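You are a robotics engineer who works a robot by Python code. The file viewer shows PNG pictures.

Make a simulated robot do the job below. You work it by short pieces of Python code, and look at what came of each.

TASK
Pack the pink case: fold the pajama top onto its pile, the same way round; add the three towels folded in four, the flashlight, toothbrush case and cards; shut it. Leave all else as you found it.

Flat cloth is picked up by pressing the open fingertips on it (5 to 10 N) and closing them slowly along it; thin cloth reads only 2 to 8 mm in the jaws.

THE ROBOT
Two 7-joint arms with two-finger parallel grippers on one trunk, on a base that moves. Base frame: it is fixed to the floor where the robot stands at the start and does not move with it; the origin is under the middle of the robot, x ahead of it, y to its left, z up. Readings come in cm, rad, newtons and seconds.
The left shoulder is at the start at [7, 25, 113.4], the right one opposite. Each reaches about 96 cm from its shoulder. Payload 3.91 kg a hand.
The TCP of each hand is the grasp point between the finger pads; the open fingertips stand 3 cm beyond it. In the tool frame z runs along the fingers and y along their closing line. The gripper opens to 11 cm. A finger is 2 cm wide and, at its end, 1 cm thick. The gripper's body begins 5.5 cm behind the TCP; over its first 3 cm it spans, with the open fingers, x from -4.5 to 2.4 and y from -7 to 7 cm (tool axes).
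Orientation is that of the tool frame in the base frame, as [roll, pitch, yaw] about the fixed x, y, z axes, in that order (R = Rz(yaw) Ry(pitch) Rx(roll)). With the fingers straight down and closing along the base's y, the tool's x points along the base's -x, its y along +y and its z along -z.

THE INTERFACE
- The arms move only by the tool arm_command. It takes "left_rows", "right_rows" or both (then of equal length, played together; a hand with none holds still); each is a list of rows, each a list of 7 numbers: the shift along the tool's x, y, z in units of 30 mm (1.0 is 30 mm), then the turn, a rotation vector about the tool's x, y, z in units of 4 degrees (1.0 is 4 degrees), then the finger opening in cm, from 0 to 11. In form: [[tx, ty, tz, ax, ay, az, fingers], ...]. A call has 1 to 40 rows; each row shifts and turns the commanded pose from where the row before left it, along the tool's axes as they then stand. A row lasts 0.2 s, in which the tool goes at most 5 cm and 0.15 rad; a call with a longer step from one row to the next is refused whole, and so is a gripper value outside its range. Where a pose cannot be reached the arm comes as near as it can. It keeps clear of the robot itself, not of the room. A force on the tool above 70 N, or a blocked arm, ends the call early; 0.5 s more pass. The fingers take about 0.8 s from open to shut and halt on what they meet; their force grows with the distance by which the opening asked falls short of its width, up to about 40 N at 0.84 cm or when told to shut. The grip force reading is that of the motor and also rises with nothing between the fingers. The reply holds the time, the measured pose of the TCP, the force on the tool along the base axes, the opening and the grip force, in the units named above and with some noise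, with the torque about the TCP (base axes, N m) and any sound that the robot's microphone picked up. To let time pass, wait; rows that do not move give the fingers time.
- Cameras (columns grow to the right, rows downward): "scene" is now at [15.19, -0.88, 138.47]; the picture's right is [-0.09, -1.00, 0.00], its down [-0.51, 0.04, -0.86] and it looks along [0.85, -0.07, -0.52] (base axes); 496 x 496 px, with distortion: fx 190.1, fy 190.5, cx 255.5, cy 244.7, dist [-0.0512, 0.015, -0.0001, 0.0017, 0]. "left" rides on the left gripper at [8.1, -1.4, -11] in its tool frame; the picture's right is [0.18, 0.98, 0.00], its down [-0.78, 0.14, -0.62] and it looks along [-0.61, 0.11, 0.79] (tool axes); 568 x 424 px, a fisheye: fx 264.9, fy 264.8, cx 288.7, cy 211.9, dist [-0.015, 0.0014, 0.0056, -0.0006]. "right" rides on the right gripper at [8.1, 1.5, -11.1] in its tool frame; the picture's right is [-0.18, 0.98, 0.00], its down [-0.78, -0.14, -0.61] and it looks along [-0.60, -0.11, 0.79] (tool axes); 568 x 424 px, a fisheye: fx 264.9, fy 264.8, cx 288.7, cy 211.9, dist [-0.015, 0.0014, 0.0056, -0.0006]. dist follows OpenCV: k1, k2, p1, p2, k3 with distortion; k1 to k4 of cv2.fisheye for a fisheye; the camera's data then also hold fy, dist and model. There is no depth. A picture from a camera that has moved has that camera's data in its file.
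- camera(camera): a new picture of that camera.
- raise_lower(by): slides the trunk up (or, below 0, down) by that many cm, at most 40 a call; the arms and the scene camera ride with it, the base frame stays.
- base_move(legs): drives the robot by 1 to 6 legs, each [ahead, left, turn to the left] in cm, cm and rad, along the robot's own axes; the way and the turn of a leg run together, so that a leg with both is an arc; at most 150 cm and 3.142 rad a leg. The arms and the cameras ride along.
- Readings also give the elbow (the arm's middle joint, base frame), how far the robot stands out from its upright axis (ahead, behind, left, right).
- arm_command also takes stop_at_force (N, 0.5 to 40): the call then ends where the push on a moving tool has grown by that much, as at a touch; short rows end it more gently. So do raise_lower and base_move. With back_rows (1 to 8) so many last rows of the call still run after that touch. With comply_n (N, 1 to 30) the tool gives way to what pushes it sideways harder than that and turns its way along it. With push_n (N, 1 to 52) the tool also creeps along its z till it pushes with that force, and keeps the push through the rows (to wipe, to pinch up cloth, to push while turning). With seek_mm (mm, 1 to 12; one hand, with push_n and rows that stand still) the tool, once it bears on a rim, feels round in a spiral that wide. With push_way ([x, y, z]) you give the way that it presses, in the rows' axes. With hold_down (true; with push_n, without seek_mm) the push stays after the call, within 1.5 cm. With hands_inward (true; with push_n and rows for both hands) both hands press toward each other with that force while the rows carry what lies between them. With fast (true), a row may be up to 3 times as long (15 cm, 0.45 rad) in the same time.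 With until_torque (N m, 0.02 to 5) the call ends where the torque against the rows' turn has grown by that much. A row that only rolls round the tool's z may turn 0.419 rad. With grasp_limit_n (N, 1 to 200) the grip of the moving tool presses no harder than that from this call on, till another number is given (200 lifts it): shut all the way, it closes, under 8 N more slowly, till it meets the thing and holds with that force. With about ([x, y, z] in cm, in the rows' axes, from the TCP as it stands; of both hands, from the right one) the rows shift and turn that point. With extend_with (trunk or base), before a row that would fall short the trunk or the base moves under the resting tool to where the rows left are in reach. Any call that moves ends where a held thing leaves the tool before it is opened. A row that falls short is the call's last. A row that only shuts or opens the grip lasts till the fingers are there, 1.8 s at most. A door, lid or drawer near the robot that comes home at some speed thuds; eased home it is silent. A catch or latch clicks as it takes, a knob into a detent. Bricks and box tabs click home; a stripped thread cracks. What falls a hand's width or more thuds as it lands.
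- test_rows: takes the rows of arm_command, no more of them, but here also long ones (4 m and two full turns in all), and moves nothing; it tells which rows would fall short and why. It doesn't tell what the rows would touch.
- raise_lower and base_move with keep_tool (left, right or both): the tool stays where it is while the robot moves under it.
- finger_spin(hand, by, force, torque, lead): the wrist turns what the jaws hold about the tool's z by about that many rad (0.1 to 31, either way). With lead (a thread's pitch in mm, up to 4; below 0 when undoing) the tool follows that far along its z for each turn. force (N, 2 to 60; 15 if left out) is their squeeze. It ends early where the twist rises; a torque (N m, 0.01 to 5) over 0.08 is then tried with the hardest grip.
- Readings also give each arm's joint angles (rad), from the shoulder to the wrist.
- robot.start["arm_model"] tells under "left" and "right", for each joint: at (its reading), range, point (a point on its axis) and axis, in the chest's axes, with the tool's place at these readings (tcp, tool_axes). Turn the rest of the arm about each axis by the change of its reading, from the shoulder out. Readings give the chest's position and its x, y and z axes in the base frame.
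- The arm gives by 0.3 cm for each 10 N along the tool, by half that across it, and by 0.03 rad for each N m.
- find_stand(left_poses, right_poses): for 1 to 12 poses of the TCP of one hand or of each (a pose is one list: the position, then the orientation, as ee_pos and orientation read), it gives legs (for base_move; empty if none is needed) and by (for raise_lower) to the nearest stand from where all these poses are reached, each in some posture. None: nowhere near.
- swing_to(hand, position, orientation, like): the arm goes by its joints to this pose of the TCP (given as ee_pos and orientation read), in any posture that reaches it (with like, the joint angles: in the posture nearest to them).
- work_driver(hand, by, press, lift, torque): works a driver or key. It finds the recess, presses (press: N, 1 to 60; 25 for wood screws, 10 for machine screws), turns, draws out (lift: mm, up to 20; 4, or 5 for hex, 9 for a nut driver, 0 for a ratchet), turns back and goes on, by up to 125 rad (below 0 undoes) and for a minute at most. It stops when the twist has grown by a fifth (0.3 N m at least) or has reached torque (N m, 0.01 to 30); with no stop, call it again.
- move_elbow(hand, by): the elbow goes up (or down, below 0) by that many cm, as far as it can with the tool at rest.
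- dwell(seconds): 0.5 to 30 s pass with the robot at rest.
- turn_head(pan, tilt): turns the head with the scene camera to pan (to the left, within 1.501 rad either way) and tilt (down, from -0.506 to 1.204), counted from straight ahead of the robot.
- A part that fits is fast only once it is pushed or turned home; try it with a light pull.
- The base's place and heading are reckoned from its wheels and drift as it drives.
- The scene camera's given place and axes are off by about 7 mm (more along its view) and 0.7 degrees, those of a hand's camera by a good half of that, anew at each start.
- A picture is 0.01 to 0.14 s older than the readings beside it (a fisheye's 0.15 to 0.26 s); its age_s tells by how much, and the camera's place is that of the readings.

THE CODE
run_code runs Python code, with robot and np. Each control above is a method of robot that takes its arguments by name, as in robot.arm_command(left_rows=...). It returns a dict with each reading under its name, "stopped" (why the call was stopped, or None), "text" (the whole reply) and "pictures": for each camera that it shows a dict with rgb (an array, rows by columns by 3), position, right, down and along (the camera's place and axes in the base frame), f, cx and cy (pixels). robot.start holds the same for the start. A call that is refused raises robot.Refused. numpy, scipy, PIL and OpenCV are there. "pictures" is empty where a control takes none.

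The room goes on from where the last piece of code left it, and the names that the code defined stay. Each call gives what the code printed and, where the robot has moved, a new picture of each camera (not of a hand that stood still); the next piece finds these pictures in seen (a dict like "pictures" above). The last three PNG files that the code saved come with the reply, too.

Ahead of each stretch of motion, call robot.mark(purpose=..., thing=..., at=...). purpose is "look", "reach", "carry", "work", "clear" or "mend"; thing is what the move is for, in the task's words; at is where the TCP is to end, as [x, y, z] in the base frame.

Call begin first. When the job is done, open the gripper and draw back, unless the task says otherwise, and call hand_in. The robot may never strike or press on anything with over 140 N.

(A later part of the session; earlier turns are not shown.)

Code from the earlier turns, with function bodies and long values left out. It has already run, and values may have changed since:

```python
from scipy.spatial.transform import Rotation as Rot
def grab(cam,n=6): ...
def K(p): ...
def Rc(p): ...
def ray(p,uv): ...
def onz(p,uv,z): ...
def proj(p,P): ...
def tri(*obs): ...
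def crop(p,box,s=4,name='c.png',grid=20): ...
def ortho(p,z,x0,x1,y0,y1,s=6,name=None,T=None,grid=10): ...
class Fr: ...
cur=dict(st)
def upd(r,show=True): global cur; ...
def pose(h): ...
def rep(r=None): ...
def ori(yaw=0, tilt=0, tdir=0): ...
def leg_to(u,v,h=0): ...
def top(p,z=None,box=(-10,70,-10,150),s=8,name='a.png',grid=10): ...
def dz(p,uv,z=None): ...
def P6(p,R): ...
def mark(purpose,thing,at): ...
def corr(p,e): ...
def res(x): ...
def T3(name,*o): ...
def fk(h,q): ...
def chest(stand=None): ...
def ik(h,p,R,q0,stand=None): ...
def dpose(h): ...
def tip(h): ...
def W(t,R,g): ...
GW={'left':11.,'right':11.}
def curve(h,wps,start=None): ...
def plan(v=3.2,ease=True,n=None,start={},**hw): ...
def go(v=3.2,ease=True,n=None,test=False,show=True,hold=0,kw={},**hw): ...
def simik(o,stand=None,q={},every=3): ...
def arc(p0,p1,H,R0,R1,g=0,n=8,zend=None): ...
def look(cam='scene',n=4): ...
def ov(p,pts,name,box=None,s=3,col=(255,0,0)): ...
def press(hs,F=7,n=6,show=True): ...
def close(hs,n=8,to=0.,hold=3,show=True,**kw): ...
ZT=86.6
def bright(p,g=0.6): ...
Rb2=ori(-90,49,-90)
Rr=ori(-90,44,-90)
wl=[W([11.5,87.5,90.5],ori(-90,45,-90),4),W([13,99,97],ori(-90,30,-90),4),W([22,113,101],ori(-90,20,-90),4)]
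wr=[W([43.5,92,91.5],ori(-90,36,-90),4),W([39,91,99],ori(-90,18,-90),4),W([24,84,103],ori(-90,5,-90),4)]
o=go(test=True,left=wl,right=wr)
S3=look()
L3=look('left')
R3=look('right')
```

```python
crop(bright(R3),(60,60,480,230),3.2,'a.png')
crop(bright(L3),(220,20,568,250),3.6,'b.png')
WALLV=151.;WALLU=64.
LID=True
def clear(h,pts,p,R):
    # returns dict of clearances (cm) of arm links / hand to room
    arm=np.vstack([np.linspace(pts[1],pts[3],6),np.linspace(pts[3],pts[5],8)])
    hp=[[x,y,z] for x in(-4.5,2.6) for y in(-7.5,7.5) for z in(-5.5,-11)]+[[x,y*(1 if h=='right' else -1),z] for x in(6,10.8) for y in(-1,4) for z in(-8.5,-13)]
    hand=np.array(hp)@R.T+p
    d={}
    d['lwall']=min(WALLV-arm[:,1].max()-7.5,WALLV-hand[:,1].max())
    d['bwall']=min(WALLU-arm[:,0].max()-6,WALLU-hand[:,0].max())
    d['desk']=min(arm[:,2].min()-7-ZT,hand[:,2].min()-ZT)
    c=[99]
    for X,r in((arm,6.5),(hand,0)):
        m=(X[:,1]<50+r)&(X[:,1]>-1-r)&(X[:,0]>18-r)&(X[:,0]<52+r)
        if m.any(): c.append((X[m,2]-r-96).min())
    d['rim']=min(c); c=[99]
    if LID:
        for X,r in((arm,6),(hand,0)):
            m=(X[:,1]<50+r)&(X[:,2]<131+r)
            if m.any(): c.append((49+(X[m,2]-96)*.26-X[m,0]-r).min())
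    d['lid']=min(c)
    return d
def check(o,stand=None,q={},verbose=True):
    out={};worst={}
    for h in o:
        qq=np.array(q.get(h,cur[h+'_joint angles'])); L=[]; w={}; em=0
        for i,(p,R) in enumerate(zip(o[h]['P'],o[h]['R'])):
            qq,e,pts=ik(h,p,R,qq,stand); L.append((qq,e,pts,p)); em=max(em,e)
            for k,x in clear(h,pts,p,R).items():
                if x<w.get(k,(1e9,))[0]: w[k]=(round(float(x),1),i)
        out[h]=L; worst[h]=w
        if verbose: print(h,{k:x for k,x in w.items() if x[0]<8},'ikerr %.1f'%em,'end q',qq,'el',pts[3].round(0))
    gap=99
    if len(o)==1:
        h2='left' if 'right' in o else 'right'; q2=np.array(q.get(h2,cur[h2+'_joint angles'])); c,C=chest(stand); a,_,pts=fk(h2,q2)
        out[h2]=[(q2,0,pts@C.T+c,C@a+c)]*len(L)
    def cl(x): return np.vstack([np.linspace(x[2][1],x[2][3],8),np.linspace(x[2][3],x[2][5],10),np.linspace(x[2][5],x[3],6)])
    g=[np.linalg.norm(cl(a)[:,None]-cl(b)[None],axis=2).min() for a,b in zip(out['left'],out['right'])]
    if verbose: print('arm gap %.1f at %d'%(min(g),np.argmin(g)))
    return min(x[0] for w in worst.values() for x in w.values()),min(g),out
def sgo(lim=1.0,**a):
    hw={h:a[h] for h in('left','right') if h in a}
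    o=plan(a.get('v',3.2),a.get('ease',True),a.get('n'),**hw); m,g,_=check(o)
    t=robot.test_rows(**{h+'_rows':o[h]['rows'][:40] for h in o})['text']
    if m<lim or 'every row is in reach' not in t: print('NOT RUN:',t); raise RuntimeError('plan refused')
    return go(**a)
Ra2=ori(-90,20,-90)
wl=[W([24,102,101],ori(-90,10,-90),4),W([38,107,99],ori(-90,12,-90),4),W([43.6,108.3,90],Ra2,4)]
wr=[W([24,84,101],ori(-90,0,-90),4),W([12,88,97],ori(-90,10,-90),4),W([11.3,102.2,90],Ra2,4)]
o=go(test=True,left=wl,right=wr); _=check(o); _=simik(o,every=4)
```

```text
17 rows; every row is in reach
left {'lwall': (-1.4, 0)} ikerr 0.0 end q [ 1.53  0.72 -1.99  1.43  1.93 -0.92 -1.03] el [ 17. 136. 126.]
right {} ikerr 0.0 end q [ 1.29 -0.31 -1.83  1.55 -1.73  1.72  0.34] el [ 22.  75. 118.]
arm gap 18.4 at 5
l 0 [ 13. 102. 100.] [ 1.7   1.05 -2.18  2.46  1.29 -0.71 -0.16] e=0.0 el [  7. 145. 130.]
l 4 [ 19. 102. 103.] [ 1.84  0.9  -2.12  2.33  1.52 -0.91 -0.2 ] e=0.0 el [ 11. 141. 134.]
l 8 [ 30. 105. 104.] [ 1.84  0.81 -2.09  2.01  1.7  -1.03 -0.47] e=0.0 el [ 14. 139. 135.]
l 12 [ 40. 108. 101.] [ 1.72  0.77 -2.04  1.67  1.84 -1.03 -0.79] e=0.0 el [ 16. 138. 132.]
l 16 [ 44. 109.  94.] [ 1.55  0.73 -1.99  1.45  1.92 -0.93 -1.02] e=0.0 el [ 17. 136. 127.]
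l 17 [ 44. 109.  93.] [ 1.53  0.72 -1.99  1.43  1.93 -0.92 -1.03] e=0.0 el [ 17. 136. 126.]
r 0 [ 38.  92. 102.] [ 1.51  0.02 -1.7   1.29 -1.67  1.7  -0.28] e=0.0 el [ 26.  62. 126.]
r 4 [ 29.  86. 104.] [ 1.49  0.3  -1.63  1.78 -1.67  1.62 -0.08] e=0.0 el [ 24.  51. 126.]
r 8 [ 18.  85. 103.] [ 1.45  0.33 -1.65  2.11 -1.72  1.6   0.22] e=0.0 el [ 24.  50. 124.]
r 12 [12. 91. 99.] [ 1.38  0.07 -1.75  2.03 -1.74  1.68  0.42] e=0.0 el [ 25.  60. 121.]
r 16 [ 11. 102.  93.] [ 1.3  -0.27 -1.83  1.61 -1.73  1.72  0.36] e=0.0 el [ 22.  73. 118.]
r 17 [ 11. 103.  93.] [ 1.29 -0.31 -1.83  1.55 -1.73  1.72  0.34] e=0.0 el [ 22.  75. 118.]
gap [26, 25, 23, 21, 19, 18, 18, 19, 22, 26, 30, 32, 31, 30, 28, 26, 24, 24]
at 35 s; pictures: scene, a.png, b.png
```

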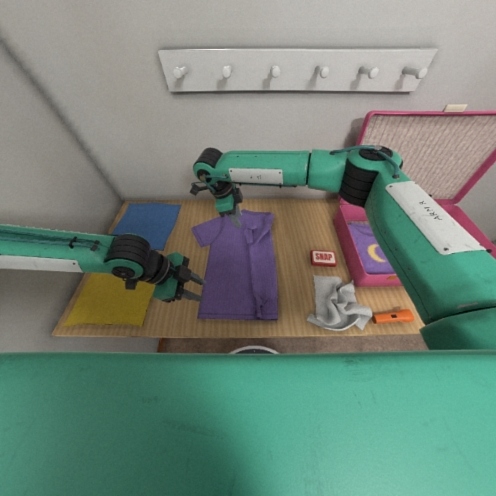

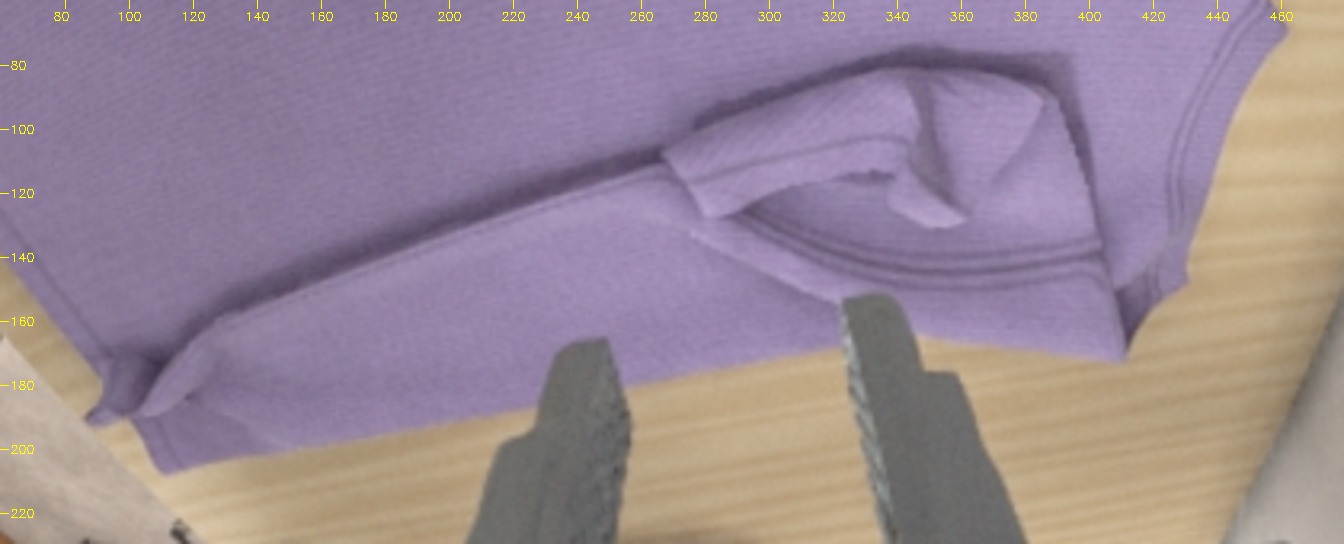

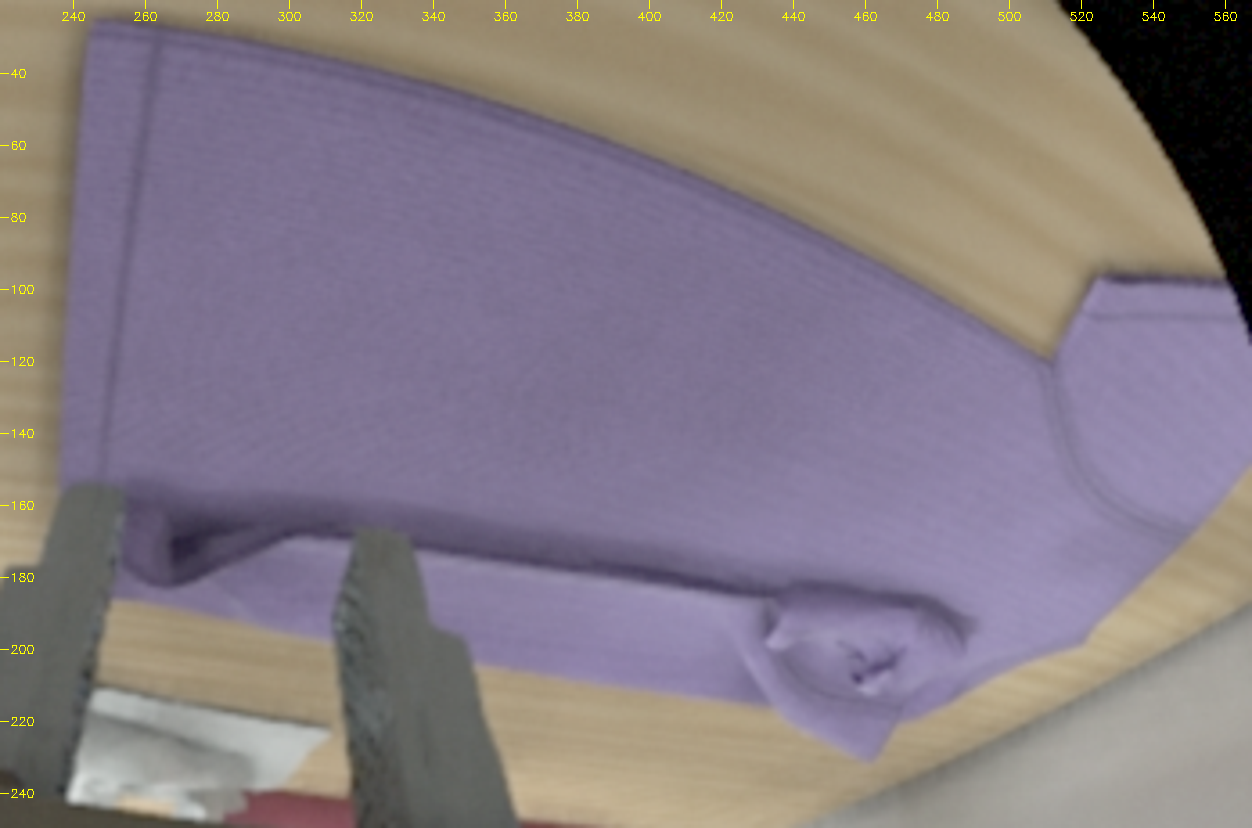

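```python
mark('reach','pajama top',[42.2,109,93])
RsL=ori(30,2,120); RhR=ori(0,2,-90)
RsL=ori(30,2,-60)
wl=[W([22,102.5,100],ori(-80,12,-90),3.5),W([35,106,100],ori(-30,5,-90),3),W([42.2,109,90],RsL,3)]
wr=[W([27,79,101],ori(-75,5,-90),3),W([13,75,97],ori(-25,0,-90),3),W([10,78.5,88.2],ori(0,0,-90),3)]
o=plan(left=wl,right=wr); _=check(o)
```

```text
left {'lwall': (-1.4, 0)} ikerr 0.0 end q [ 1.69  0.6  -2.21  1.53  1.72 -0.97  1.38] el [ 20. 132. 132.]
right {} ikerr 0.0 end q [ 1.31  0.48 -1.95  2.3  -2.09  1.37 -1.22] el [ 21.  44. 119.]
arm gap 23.5 at 4
at 35 s; pictures: none, as the robot has not moved
```

```python
wl=[W([22,102.5,100],ori(-80,12,-90),3.5),W([33,105,101],ori(-45,6,-90),3),W([38,107,99],ori(-15,3,-90),3),W([39.5,107.5,97],ori(0,2,-90),3),W([40.5,108,95],ori(12,2,-80),3),W([42.2,109,90],RsL,3)]
wr=[W([27,79,101],ori(-75,5,-90),2),W([13,76,97],ori(-30,0,-90),1.3),W([10.3,79.5,88.4],ori(-5,0,-90),1.3),W([10.3,84,87.7],ori(0,0,-90),1.3),W([10.3,90,87.8],ori(0,0,-90),1.3),W([10,102.4,90],RhR,3)]
o=go(test=True,v=2.8,left=wl,right=wr); m,g,_=check(o)
go(v=2.8,left=wl,right=wr)
S3=look(); L3=look('left');R3=look('right')
_=top(bright(L3),box=(25,60,80,120),s=22,name='a.png',grid=5)
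_=top(bright(R3),box=(0,35,72,112),s=22,name='b.png',grid=5)
```

```text
32 rows; every row is in reach
left {'lwall': (-1.4, 0)} ikerr 0.0 end q [ 1.7   0.59 -2.22  1.53  1.73 -0.97  1.38] el [ 20. 132. 132.]
right {} ikerr 0.0 end q [ 1.27 -0.15 -1.8   1.79 -1.89  1.49 -1.15] el [ 23.  69. 117.]
arm gap 23.7 at 4
t=42.7 stopped=None
 l uvz=[ 42.18 109.02  93.1 ] z=[ 0.01 -0.03 -1.  ] y=[-0.5   0.87 -0.03] F=[0.19 0.07 0.  ] w=2.94 g=0.0 q=[ 1.68  0.61 -2.18  1.55  1.69 -1.    1.39] el=[ 19. 132. 131.]
 r uvz=[ 10.14 102.44  92.74] z=[-0.   -0.04 -1.  ] y=[-0.    1.   -0.04] F=[ 0.04 -0.09 -0.2 ] w=3.04 g=0.1 q=[ 1.27 -0.15 -1.8   1.79 -1.89  1.5  -1.15] el=[ 23.  69. 117.]
 base uv=[-20.9   85.96] h=-0.001 chestz=128.6 out=[69.0, 29.0, 56.0, 32.0]
 > left joints allow a turn about the tool's z of: [4.363, -1.745] | right joints allow a turn about the tool's z of: [4.363, -1.92] | the left forearm leant on something, up to 11 N | stops so far: 1
at 43 s; pictures: scene, right, left, a.png, b.png
```

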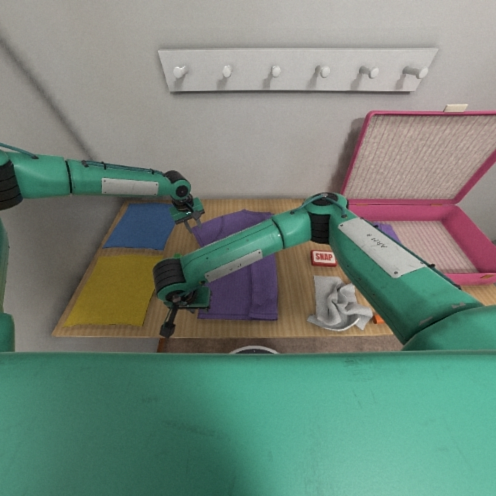

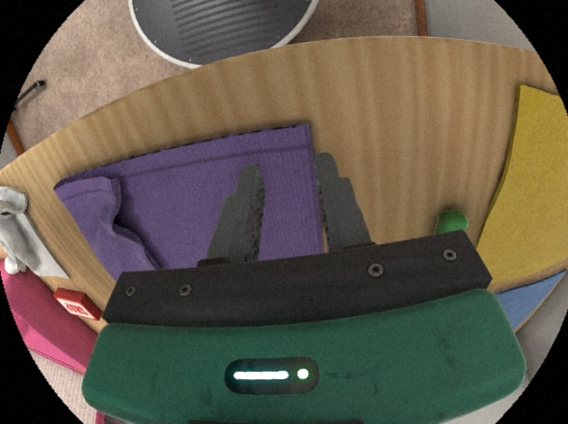

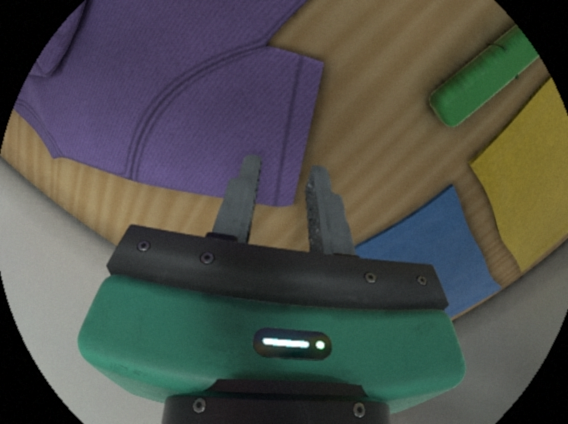

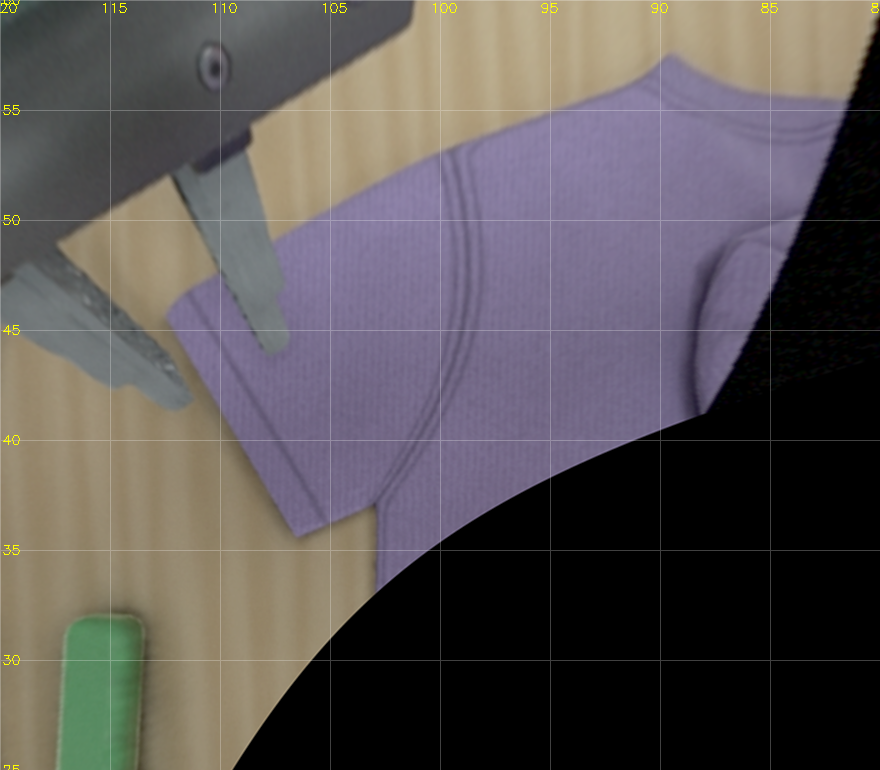

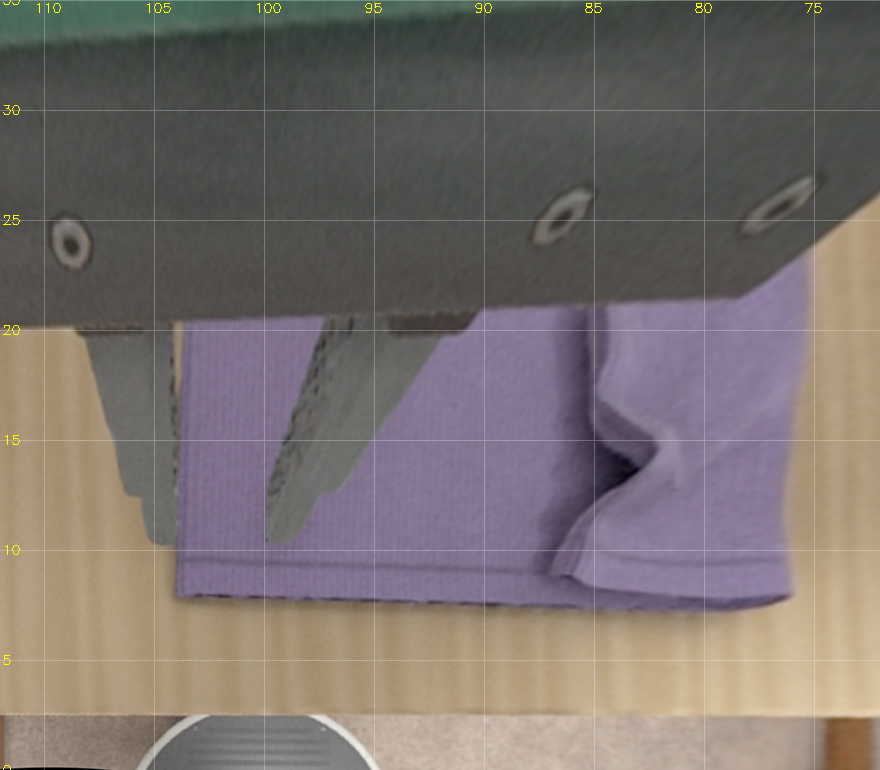

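```python
go(v=1.5,ease=False,left=[W([42.2,109,87.1],RsL,3)],right=[W([10,102.7,87.1],RhR,3)],show=False)
def press2(hs,F=7):
    if len(hs)==2: press(hs,F,4,False)
    for h in hs:
        for k in range(3):
            if F-2.2<cur[h+'_wrist_force'][2]<F+3.5: break
            press([h],F,4,False)
    print('pressed',[(h,tip(h),cur[h+'_wrist_force'][2]) for h in hs])
press2(['left','right'])
def sweep(sg,n=8,hold=3,show=True,frac=1.):
    # sg: hand -> +1/-1: way along tool y in which the TCP follows, so that the finger on that side stays put
    rows={}
    for h,s in sg.items():
        w=GW[h]; R=dpose(h)[1]; y=R[:,1].copy(); y[2]=0; y/=np.linalg.norm(y); t=R.T@(y*s*frac*(w-.3)/2/n)/3
        rows[h+'_rows']=[[*map(float,t),0,0,0,float(g)] for g in np.linspace(w,0,n+1)[1:]]+[[0]*7]*hold
        GW[h]=0.
    return upd(robot.arm_command(**rows),show)
sweep({'left':-1,'right':-1})
L3=look('left');R3=look('right')
crop(bright(L3),(150,40,420,270),3.6,'a.png')
crop(bright(R3),(150,60,420,270),3.6,'b.png')
```

```text
pressed [('left', array([ 42.24, 108.99,  86.47]), 8.5), ('right', array([  9.96, 102.68,  86.25]), 7.4)]
t=48.5 stopped=None
 l uvz=[ 42.84 107.98  89.5 ] z=[ 0.02 -0.04 -1.  ] y=[-0.5   0.86 -0.04] F=[-0.67  2.31  9.2 ] w=0.23 g=40.3 q=[ 1.57  0.59 -2.12  1.47  1.64 -0.99  1.4 ] el=[ 20. 132. 128.]
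 r uvz=[  9.95 101.58  89.3 ] z=[ 0.   -0.04 -1.  ] y=[ 0.    1.   -0.04] F=[-0.36  1.79  6.7 ] w=0.28 g=40.3 q=[ 1.23 -0.13 -1.86  1.78 -1.95  1.45 -1.15] el=[ 23.  68. 115.]
 base uv=[-20.9   85.96] h=-0.001 chestz=128.6 out=[70.0, 29.0, 55.0, 32.0]
 > left joints allow a turn about the tool's z of: [4.363, -1.745] | right joints allow a turn about the tool's z of: [4.538, -1.92] | stops so far: 1
at 49 s; pictures: scene, right, left, a.png, b.png
```

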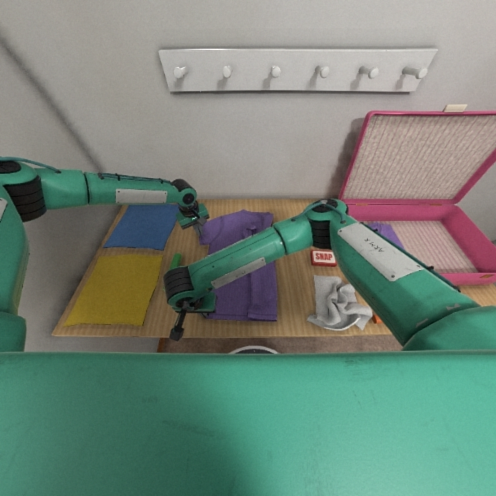

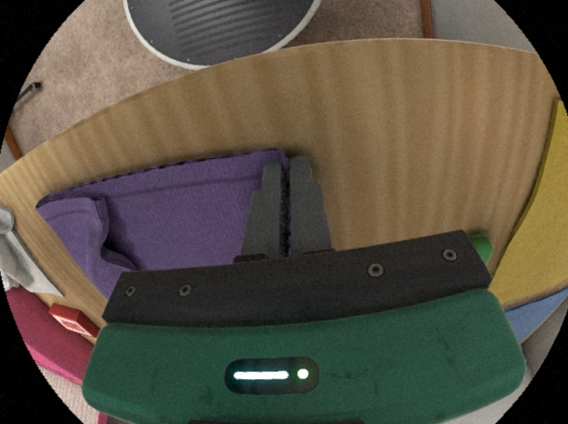

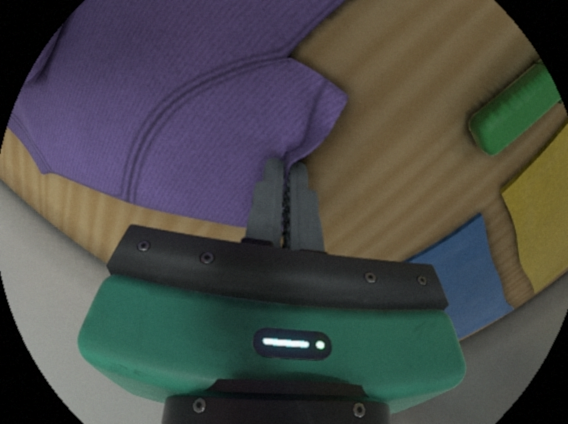

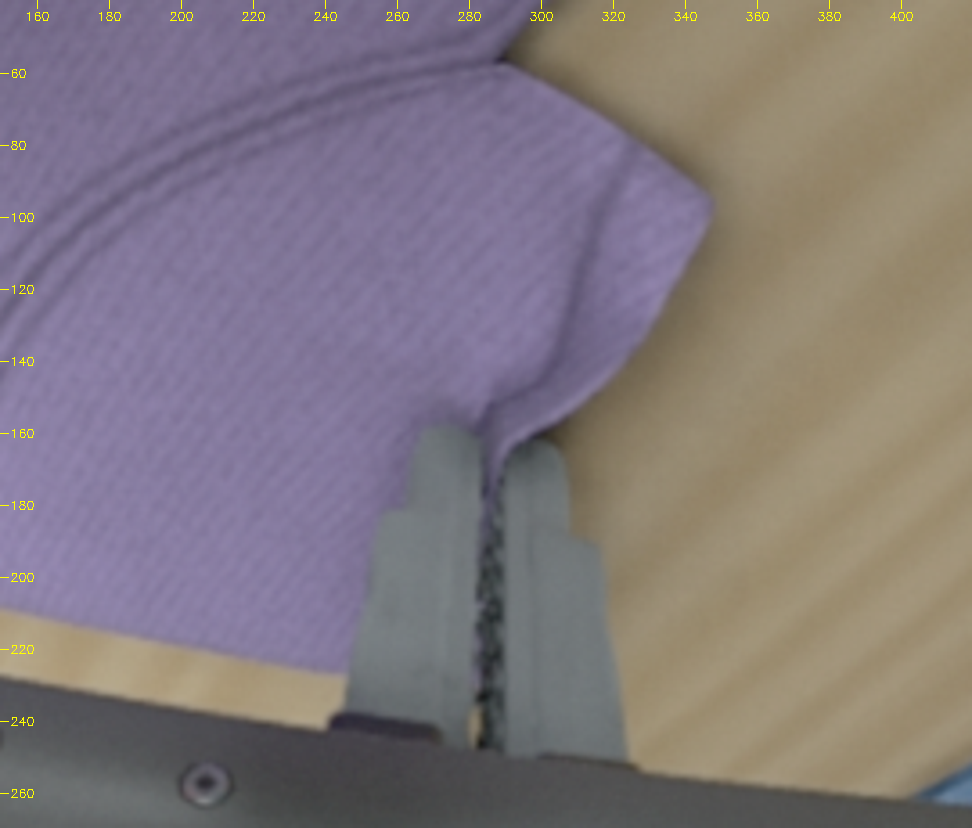

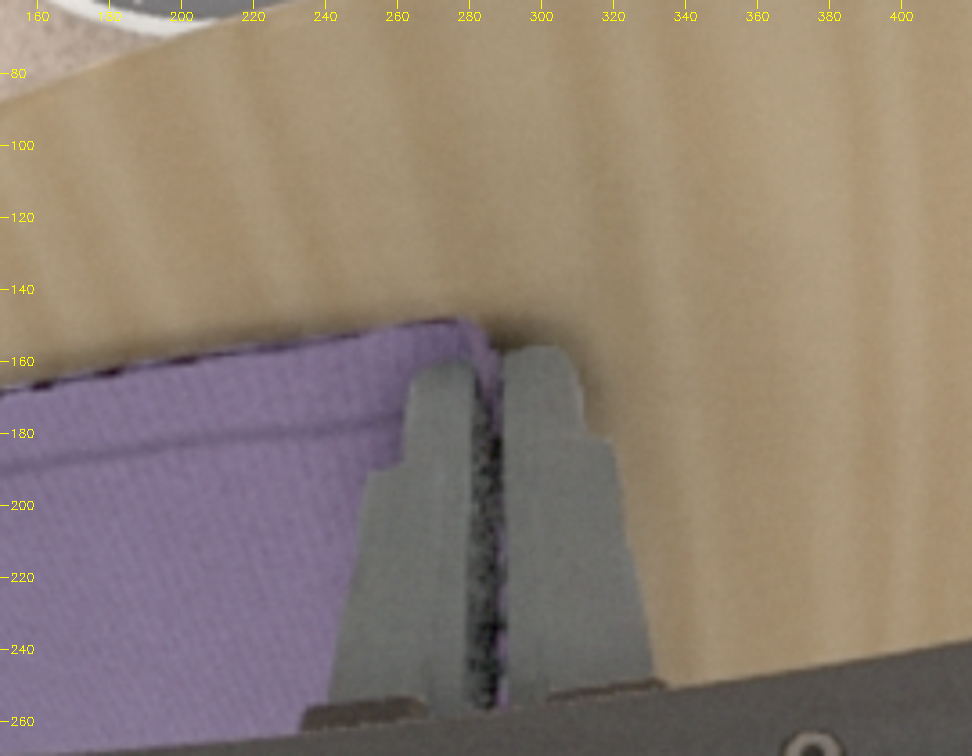

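```python
ZT=86.3
mark('work','pajama top',[42,83,92])
ReL=ori(-28,40,62); ReR=ori(0,40,90)
aL=arc(tip('left'),[42.8,84.8,89.7],9.3,dpose('left')[1],ReL); aR=arc(tip('right'),[10,92.3,88.0],3.2,dpose('right')[1],ReR)
sgo(v=2.2,left=aL,right=aR)
S3=look(); L3=look('left');R3=look('right')
_=top(bright(S3),box=(0,65,60,120),s=13,name='a.png',grid=5)
```

```text
left {'desk': (5.1, 19)} ikerr 0.0 end q [ 1.59 -0.24 -2.3   1.12  1.46 -1.47  0.93] el [ 24. 100. 128.]
right {'desk': (3.4, 19), 'rim': (6.6, 19)} ikerr 0.0 end q [ 1.05  0.54 -1.84  2.22 -2.45  0.77 -1.27] el [ 16.  42. 111.]
arm gap 24.0 at 19
t=53.5 stopped=None
 l uvz=[41.85 83.08 91.46] z=[ 0.3   0.57 -0.76] y=[0.36 0.67 0.65] F=[0.08 0.35 0.1 ] w=0.23 g=40.2 q=[ 1.5  -0.17 -2.14  1.14  1.28 -1.58  0.93] el=[ 25. 102. 125.]
 r uvz=[10.07 90.22 90.04] z=[-0.    0.64 -0.77] y=[-0.    0.77  0.64] F=[-0.01 -0.54  0.3 ] w=0.25 g=39.7 q=[ 1.05  0.53 -1.85  2.22 -2.46  0.77 -1.26] el=[ 16.  42. 111.]
 base uv=[-20.9   85.96] h=-0.001 chestz=128.7 out=[66.0, 29.0, 32.0, 51.0]
 > left joints allow a turn about the tool's z of: [3.84, -2.094] | right joints allow a turn about the tool's z of: [5.585, -2.443] | stops so far: 1
at 54 s; pictures: scene, right, left, a.png
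```

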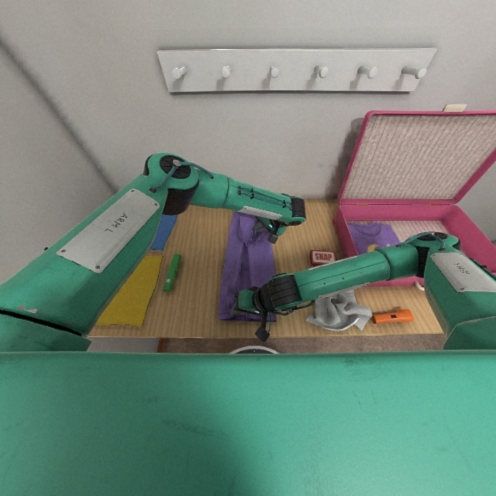

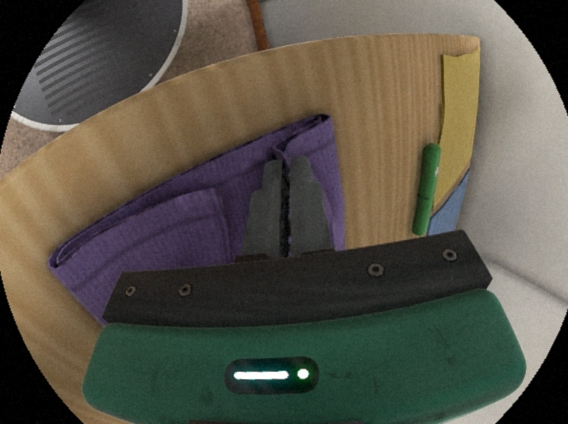

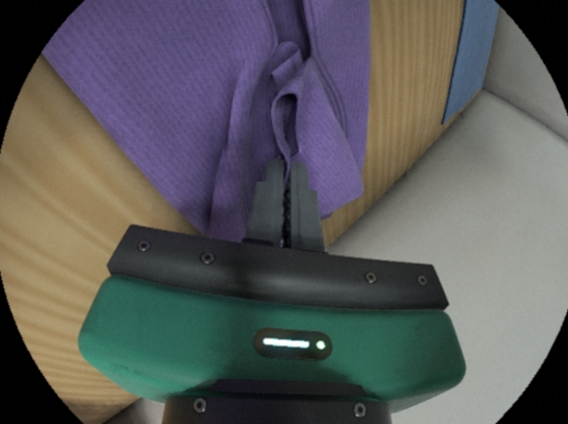

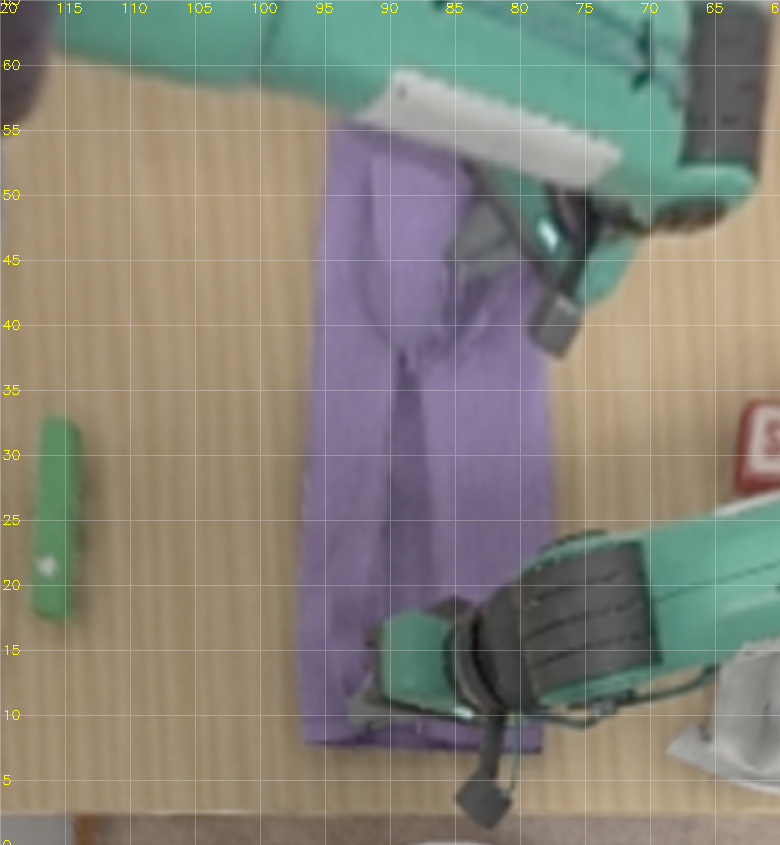

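```python
mark('clear','pajama top',[25,100,104])
close(['left','right'],n=2,to=2.2,hold=0,show=False)
wl=[W([41.5,81.8,90.2],ori(-28,40,62),2.4),W([39,80,94],ori(-35,30,62),3),W([33,90,102],ori(-60,5,62),3),W([22,100,103],ori(-85,10,-90),3)]
wr=[W([10,89,88.3],ori(0,40,90),2.4),W([10,85,91.5],ori(-10,33,90),3),W([9.5,77,98],ori(-50,22,90),3),W([9,74,100],ori(-85,18,90),3)]
sgo(left=wl,right=wr)
S3=look(); L3=look('left');R3=look('right')
_=top(bright(S3),box=(0,65,65,110),s=13,name='a.png',grid=5)
_=top(bright(L3),box=(0,65,65,110),s=13,name='b.png',grid=5)
_=top(bright(R3),box=(0,65,65,110),s=13,name='c.png',grid=5)
```

```text
left {'lwall': (4.0, 18), 'desk': (4.5, 0)} ikerr 0.0 end q [ 1.65  0.85 -1.79  2.25  1.54 -1.24 -0.09] el [ 14. 139. 131.]
right {'desk': (3.1, 0), 'rim': (6.0, 1)} ikerr 2.1 end q [ 2.    0.66 -2.37  2.5  -1.77  0.68  0.09] el [ 16.  37. 141.]
arm gap 23.1 at 2
NOT RUN: right hand would fall short: row 10, 11, 12, 13, 14, 16 (row 10: joint 4 at its end (1 is at the shoulder); short by 1.2 cm and 0.105 rad; the last pose is in reach with the trunk moved by 10.0 cm; with extend_with the robot looks for a place from which the rows are in reach)
Traceback (most recent call last):
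  File "code26", line 6, in <module>
    sgo(left=wl,right=wr)
    ~~~^^^^^^^^^^^^^^^^^^
  File "code21", line 48, in sgo
    if m<lim or 'every row is in reach' not in t: print('NOT RUN:',t); raise RuntimeError('plan refused')
                                                                       ^^^^^^^^^^^^^^^^^^^^^^^^^^^^^^^^^^
RuntimeError: plan refused
at 55 s; pictures: scene, right, left
```

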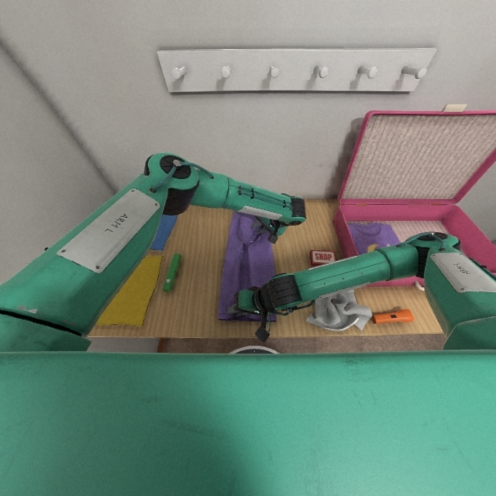

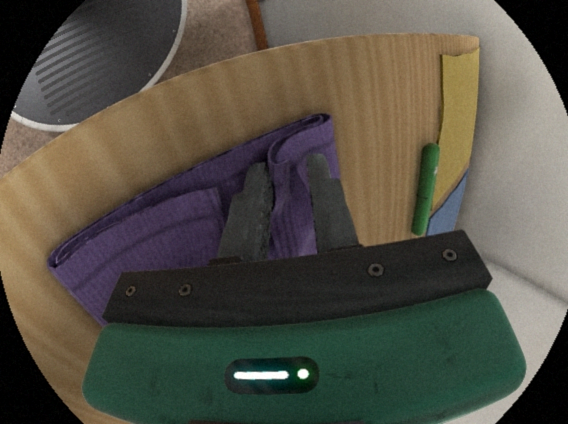

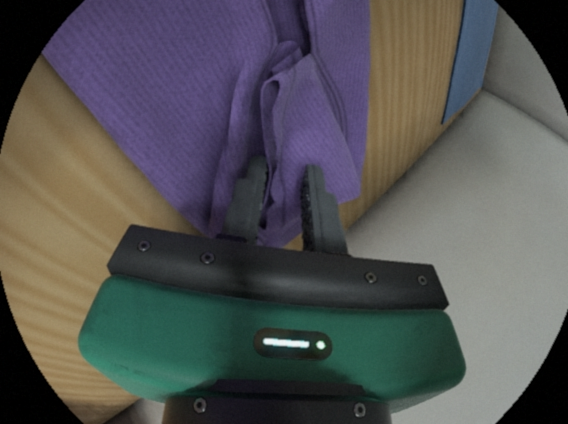

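```python
crop(bright(seen['right']),(180,90,380,270),5,'c.png')
wl=[W([41.5,81.0,89.6],ori(-28,40,62),2.4),W([39,78.5,92.5],ori(-35,30,62),3),W([33,88,100],ori(-60,5,62),3),W([22,98,99],ori(-85,10,-90),3)]
wr=[W([10,88.0,87.9],ori(0,40,90),2.4),W([10.3,85,90],ori(-10,33,90),3),W([11,80,93.5],ori(-50,22,90),3),W([11,78,94],ori(-85,18,90),3)]
sgo(left=wl,right=wr)
S3=look(); L3=look('left');R3=look('right')
_=top(bright(S3),box=(0,65,65,110),s=13,name='a.png',grid=5)
_=top(bright(L3),box=(0,65,65,110),s=13,name='b.png',grid=5)
```

```text
left {'lwall': (6.1, 18), 'desk': (4.5, 0)} ikerr 0.0 end q [ 1.59  0.78 -1.84  2.22  1.45 -1.18 -0.04] el [ 16. 137. 129.]
right {'desk': (3.1, 0), 'rim': (6.0, 1)} ikerr 0.0 end q [ 1.1   0.78 -1.6   2.43 -2.09  1.28  0.  ] el [ 12.  34. 115.]
arm gap 22.7 at 4
t=59.6 stopped=None
 l uvz=[ 21.98  98.71 101.87] z=[ 0.   -0.17 -0.98] y=[ 1.    0.08 -0.01] F=[-0.02 -0.22  0.1 ] w=2.94 g=0.1 q=[ 1.56  0.79 -1.81  2.23  1.43 -1.21 -0.03] el=[ 15. 138. 128.]
 r uvz=[10.99 77.17 96.87] z=[ 0.    0.31 -0.95] y=[1.   0.08 0.03] F=[ 0.13 -0.06  0.  ] w=2.94 g=0.1 q=[ 1.08  0.77 -1.59  2.44 -2.1   1.3   0.01] el=[ 12.  34. 115.]
 base uv=[-20.9   85.96] h=-0.001 chestz=128.7 out=[49.0, 29.0, 60.0, 58.0]
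 > left joints allow a turn about the tool's z of: [2.967, -2.967] | right joints allow a turn about the tool's z of: [3.491, -3.665] | stops so far: 1
at 60 s; pictures: scene, right, left, c.png, a.png, b.png
```

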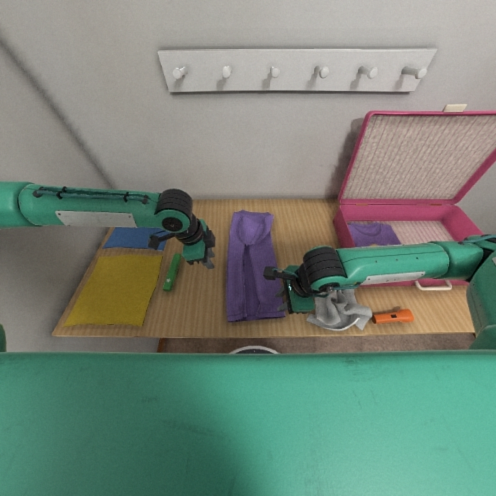

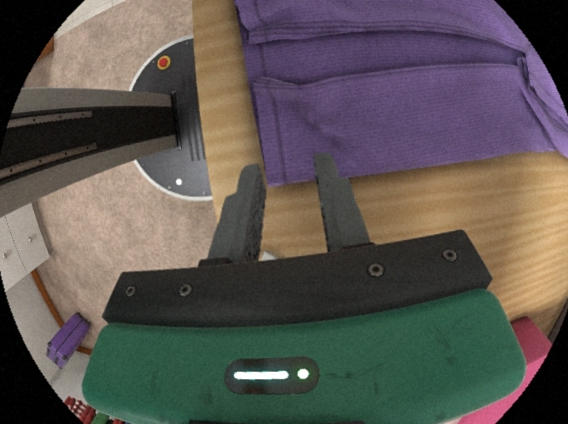

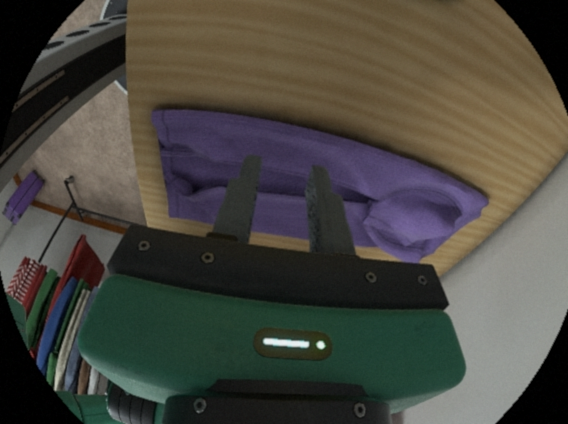

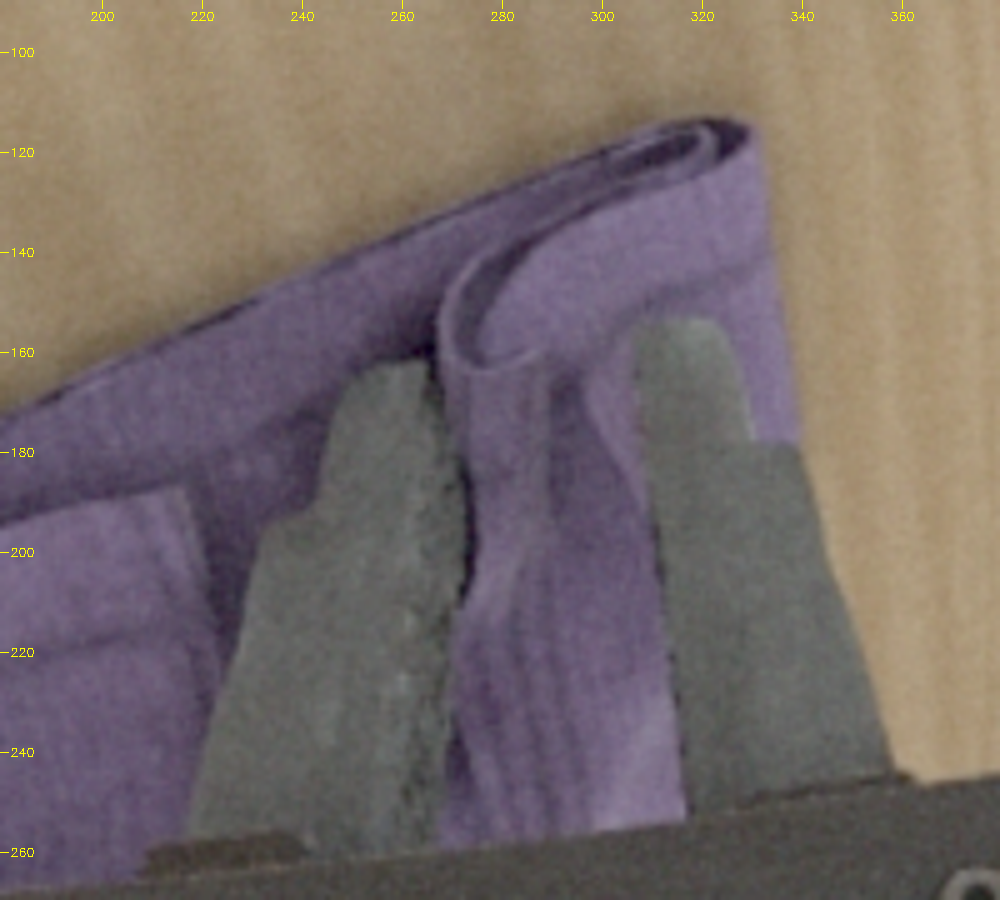

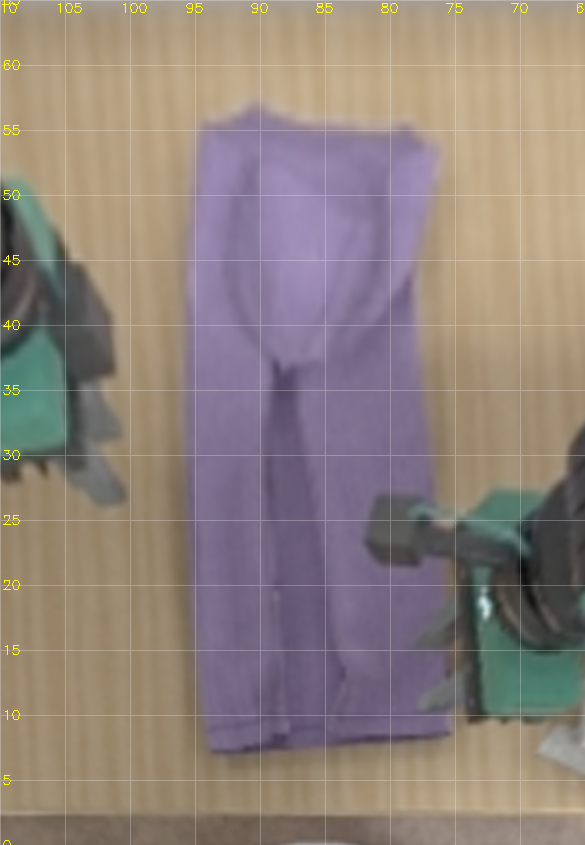

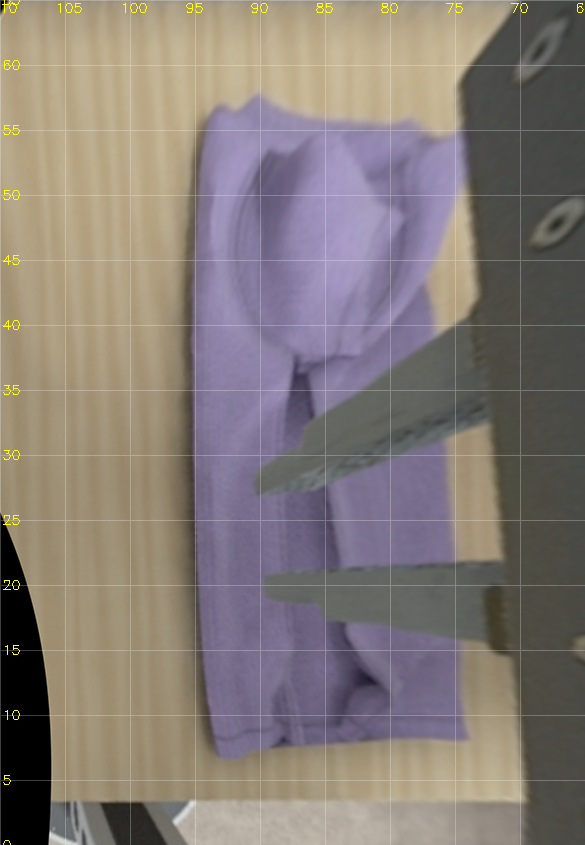

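```python
def ori2(yaw,lean,fwd):
    # lean: fingertips toward +v (deg); fwd: fingertips toward +u (deg)
    return Rot.from_euler('y',-fwd,degrees=True).as_matrix()@ori(yaw,lean,90)
mark('reach','pajama top',[8.5,92.3,89.5])
HL=ori2(-90,-10,5); HR=ori2(-90,14,5)
sgo(left=[W([13,95,95],HL,3.6),W([8.7,91.8,89.5],HL,3.6)],right=[W([10,77.8,92],HR,3.6),W([9.7,77.8,89.5],HR,3.6)])
L3=look('left');R3=look('right')
_=top(bright(L3),box=(0,25,70,105),s=25,name='a.png',grid=5)
_=top(bright(R3),box=(0,25,65,100),s=25,name='b.png',grid=5)
```

```text
left {'lwall': (5.7, 0)} ikerr 0.0 end q [ 1.28  0.54 -1.97  2.41  0.84 -1.29  0.43] el [ 19. 130. 118.]
right {} ikerr 0.0 end q [ 0.99  0.73 -1.67  2.43 -2.35  1.36  0.15] el [ 12.  36. 111.]
arm gap 15.3 at 8
t=62.3 stopped=None
 l uvz=[ 8.51 92.19 92.5 ] z=[ 0.08 -0.18 -0.98] y=[1.   0.   0.08] F=[-0.06 -0.13  0.  ] w=3.54 g=0.1 q=[ 1.3   0.53 -1.98  2.42  0.84 -1.28  0.45] el=[ 20. 129. 118.]
 r uvz=[ 9.38 77.02 92.37] z=[ 0.08  0.24 -0.97] y=[ 1.   -0.    0.09] F=[-0.12 -0.26  0.  ] w=3.54 g=0.0 q=[ 0.98  0.73 -1.67  2.44 -2.36  1.37  0.15] el=[ 11.  36. 111.]
 base uv=[-20.9   85.96] h=-0.001 chestz=128.7 out=[50.0, 29.0, 52.0, 58.0]
 > left joints allow a turn about the tool's z of: [4.189, -3.491] | right joints allow a turn about the tool's z of: [3.84, -4.014] | stops so far: 1
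at 62 s; pictures: scene, right, left, a.png, b.png
```

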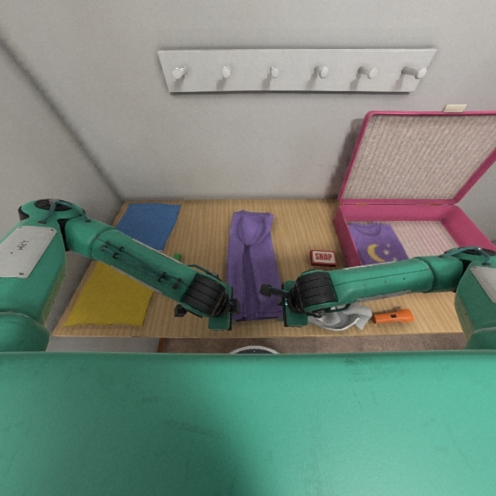

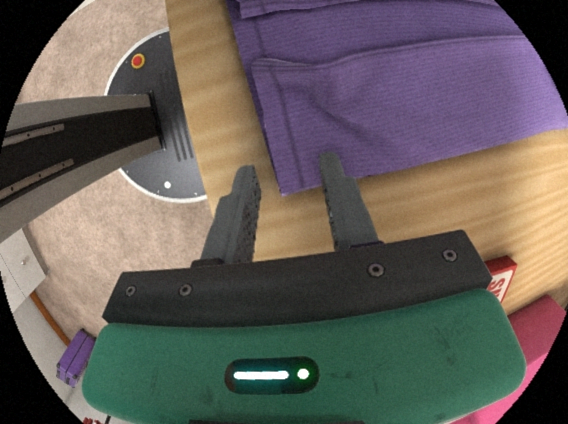

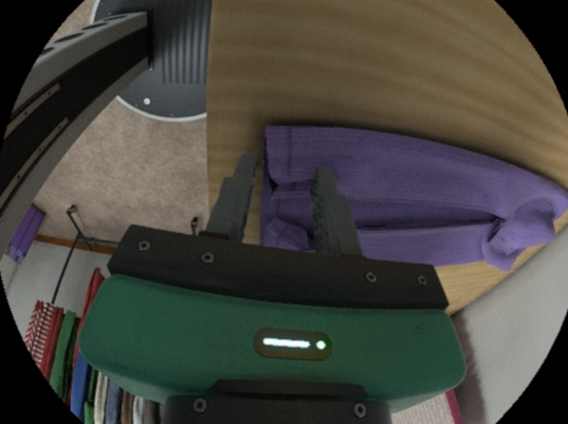

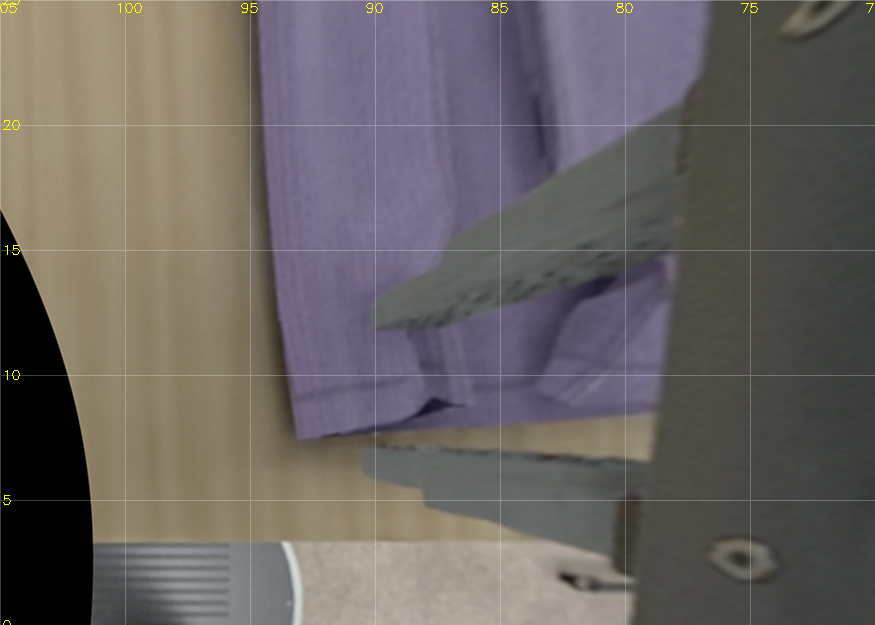

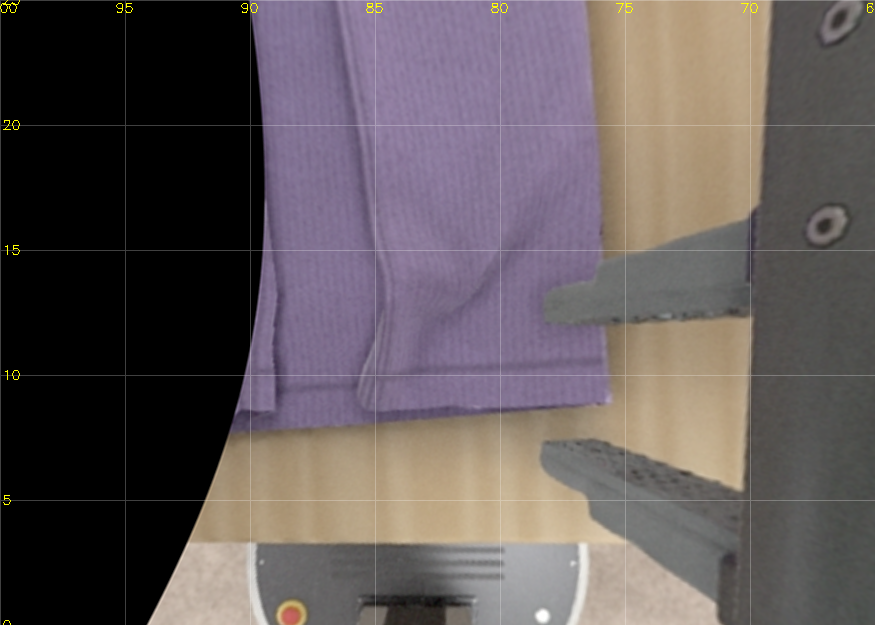

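```python
go(v=1.5,ease=False,left=[W([8.9,91.5,87.1],HL,3.6)],right=[W([10.1,77.8,87.1],HR,3.6)],show=False)
press2(['left','right'])
sweep({'left':1,'right':1})
L3=look('left');R3=look('right')
crop(bright(L3),(150,60,420,270),3.6,'a.png')
crop(bright(R3),(150,60,420,270),3.6,'b.png')
```

```text
pressed [('left', array([ 8.88, 91.53, 86.62]), 6.1), ('right', array([10.06, 78.1 , 86.52]), 6.1)]
t=66.7 stopped=None
 l uvz=[10.25 92.   89.66] z=[ 0.09 -0.18 -0.98] y=[ 1.   -0.01  0.09] F=[-1.8  -0.05  7.2 ] w=0.44 g=11.8 q=[ 1.26  0.53 -2.    2.33  0.81 -1.23  0.38] el=[ 19. 130. 117.]
 r uvz=[11.31 77.4  89.51] z=[ 0.08  0.24 -0.97] y=[1.   0.   0.09] F=[-2.14 -0.28  7.8 ] w=0.71 g=9.2 q=[ 0.96  0.72 -1.69  2.34 -2.37  1.29  0.1 ] el=[ 11.  36. 111.]
 base uv=[-20.9   85.96] h=-0.001 chestz=128.7 out=[49.0, 29.0, 52.0, 57.0]
 > left joints allow a turn about the tool's z of: [4.014, -4.189] | right joints allow a turn about the tool's z of: [3.84, -3.84] | stops so far: 1
at 67 s; pictures: scene, right, left, a.png, b.png
```

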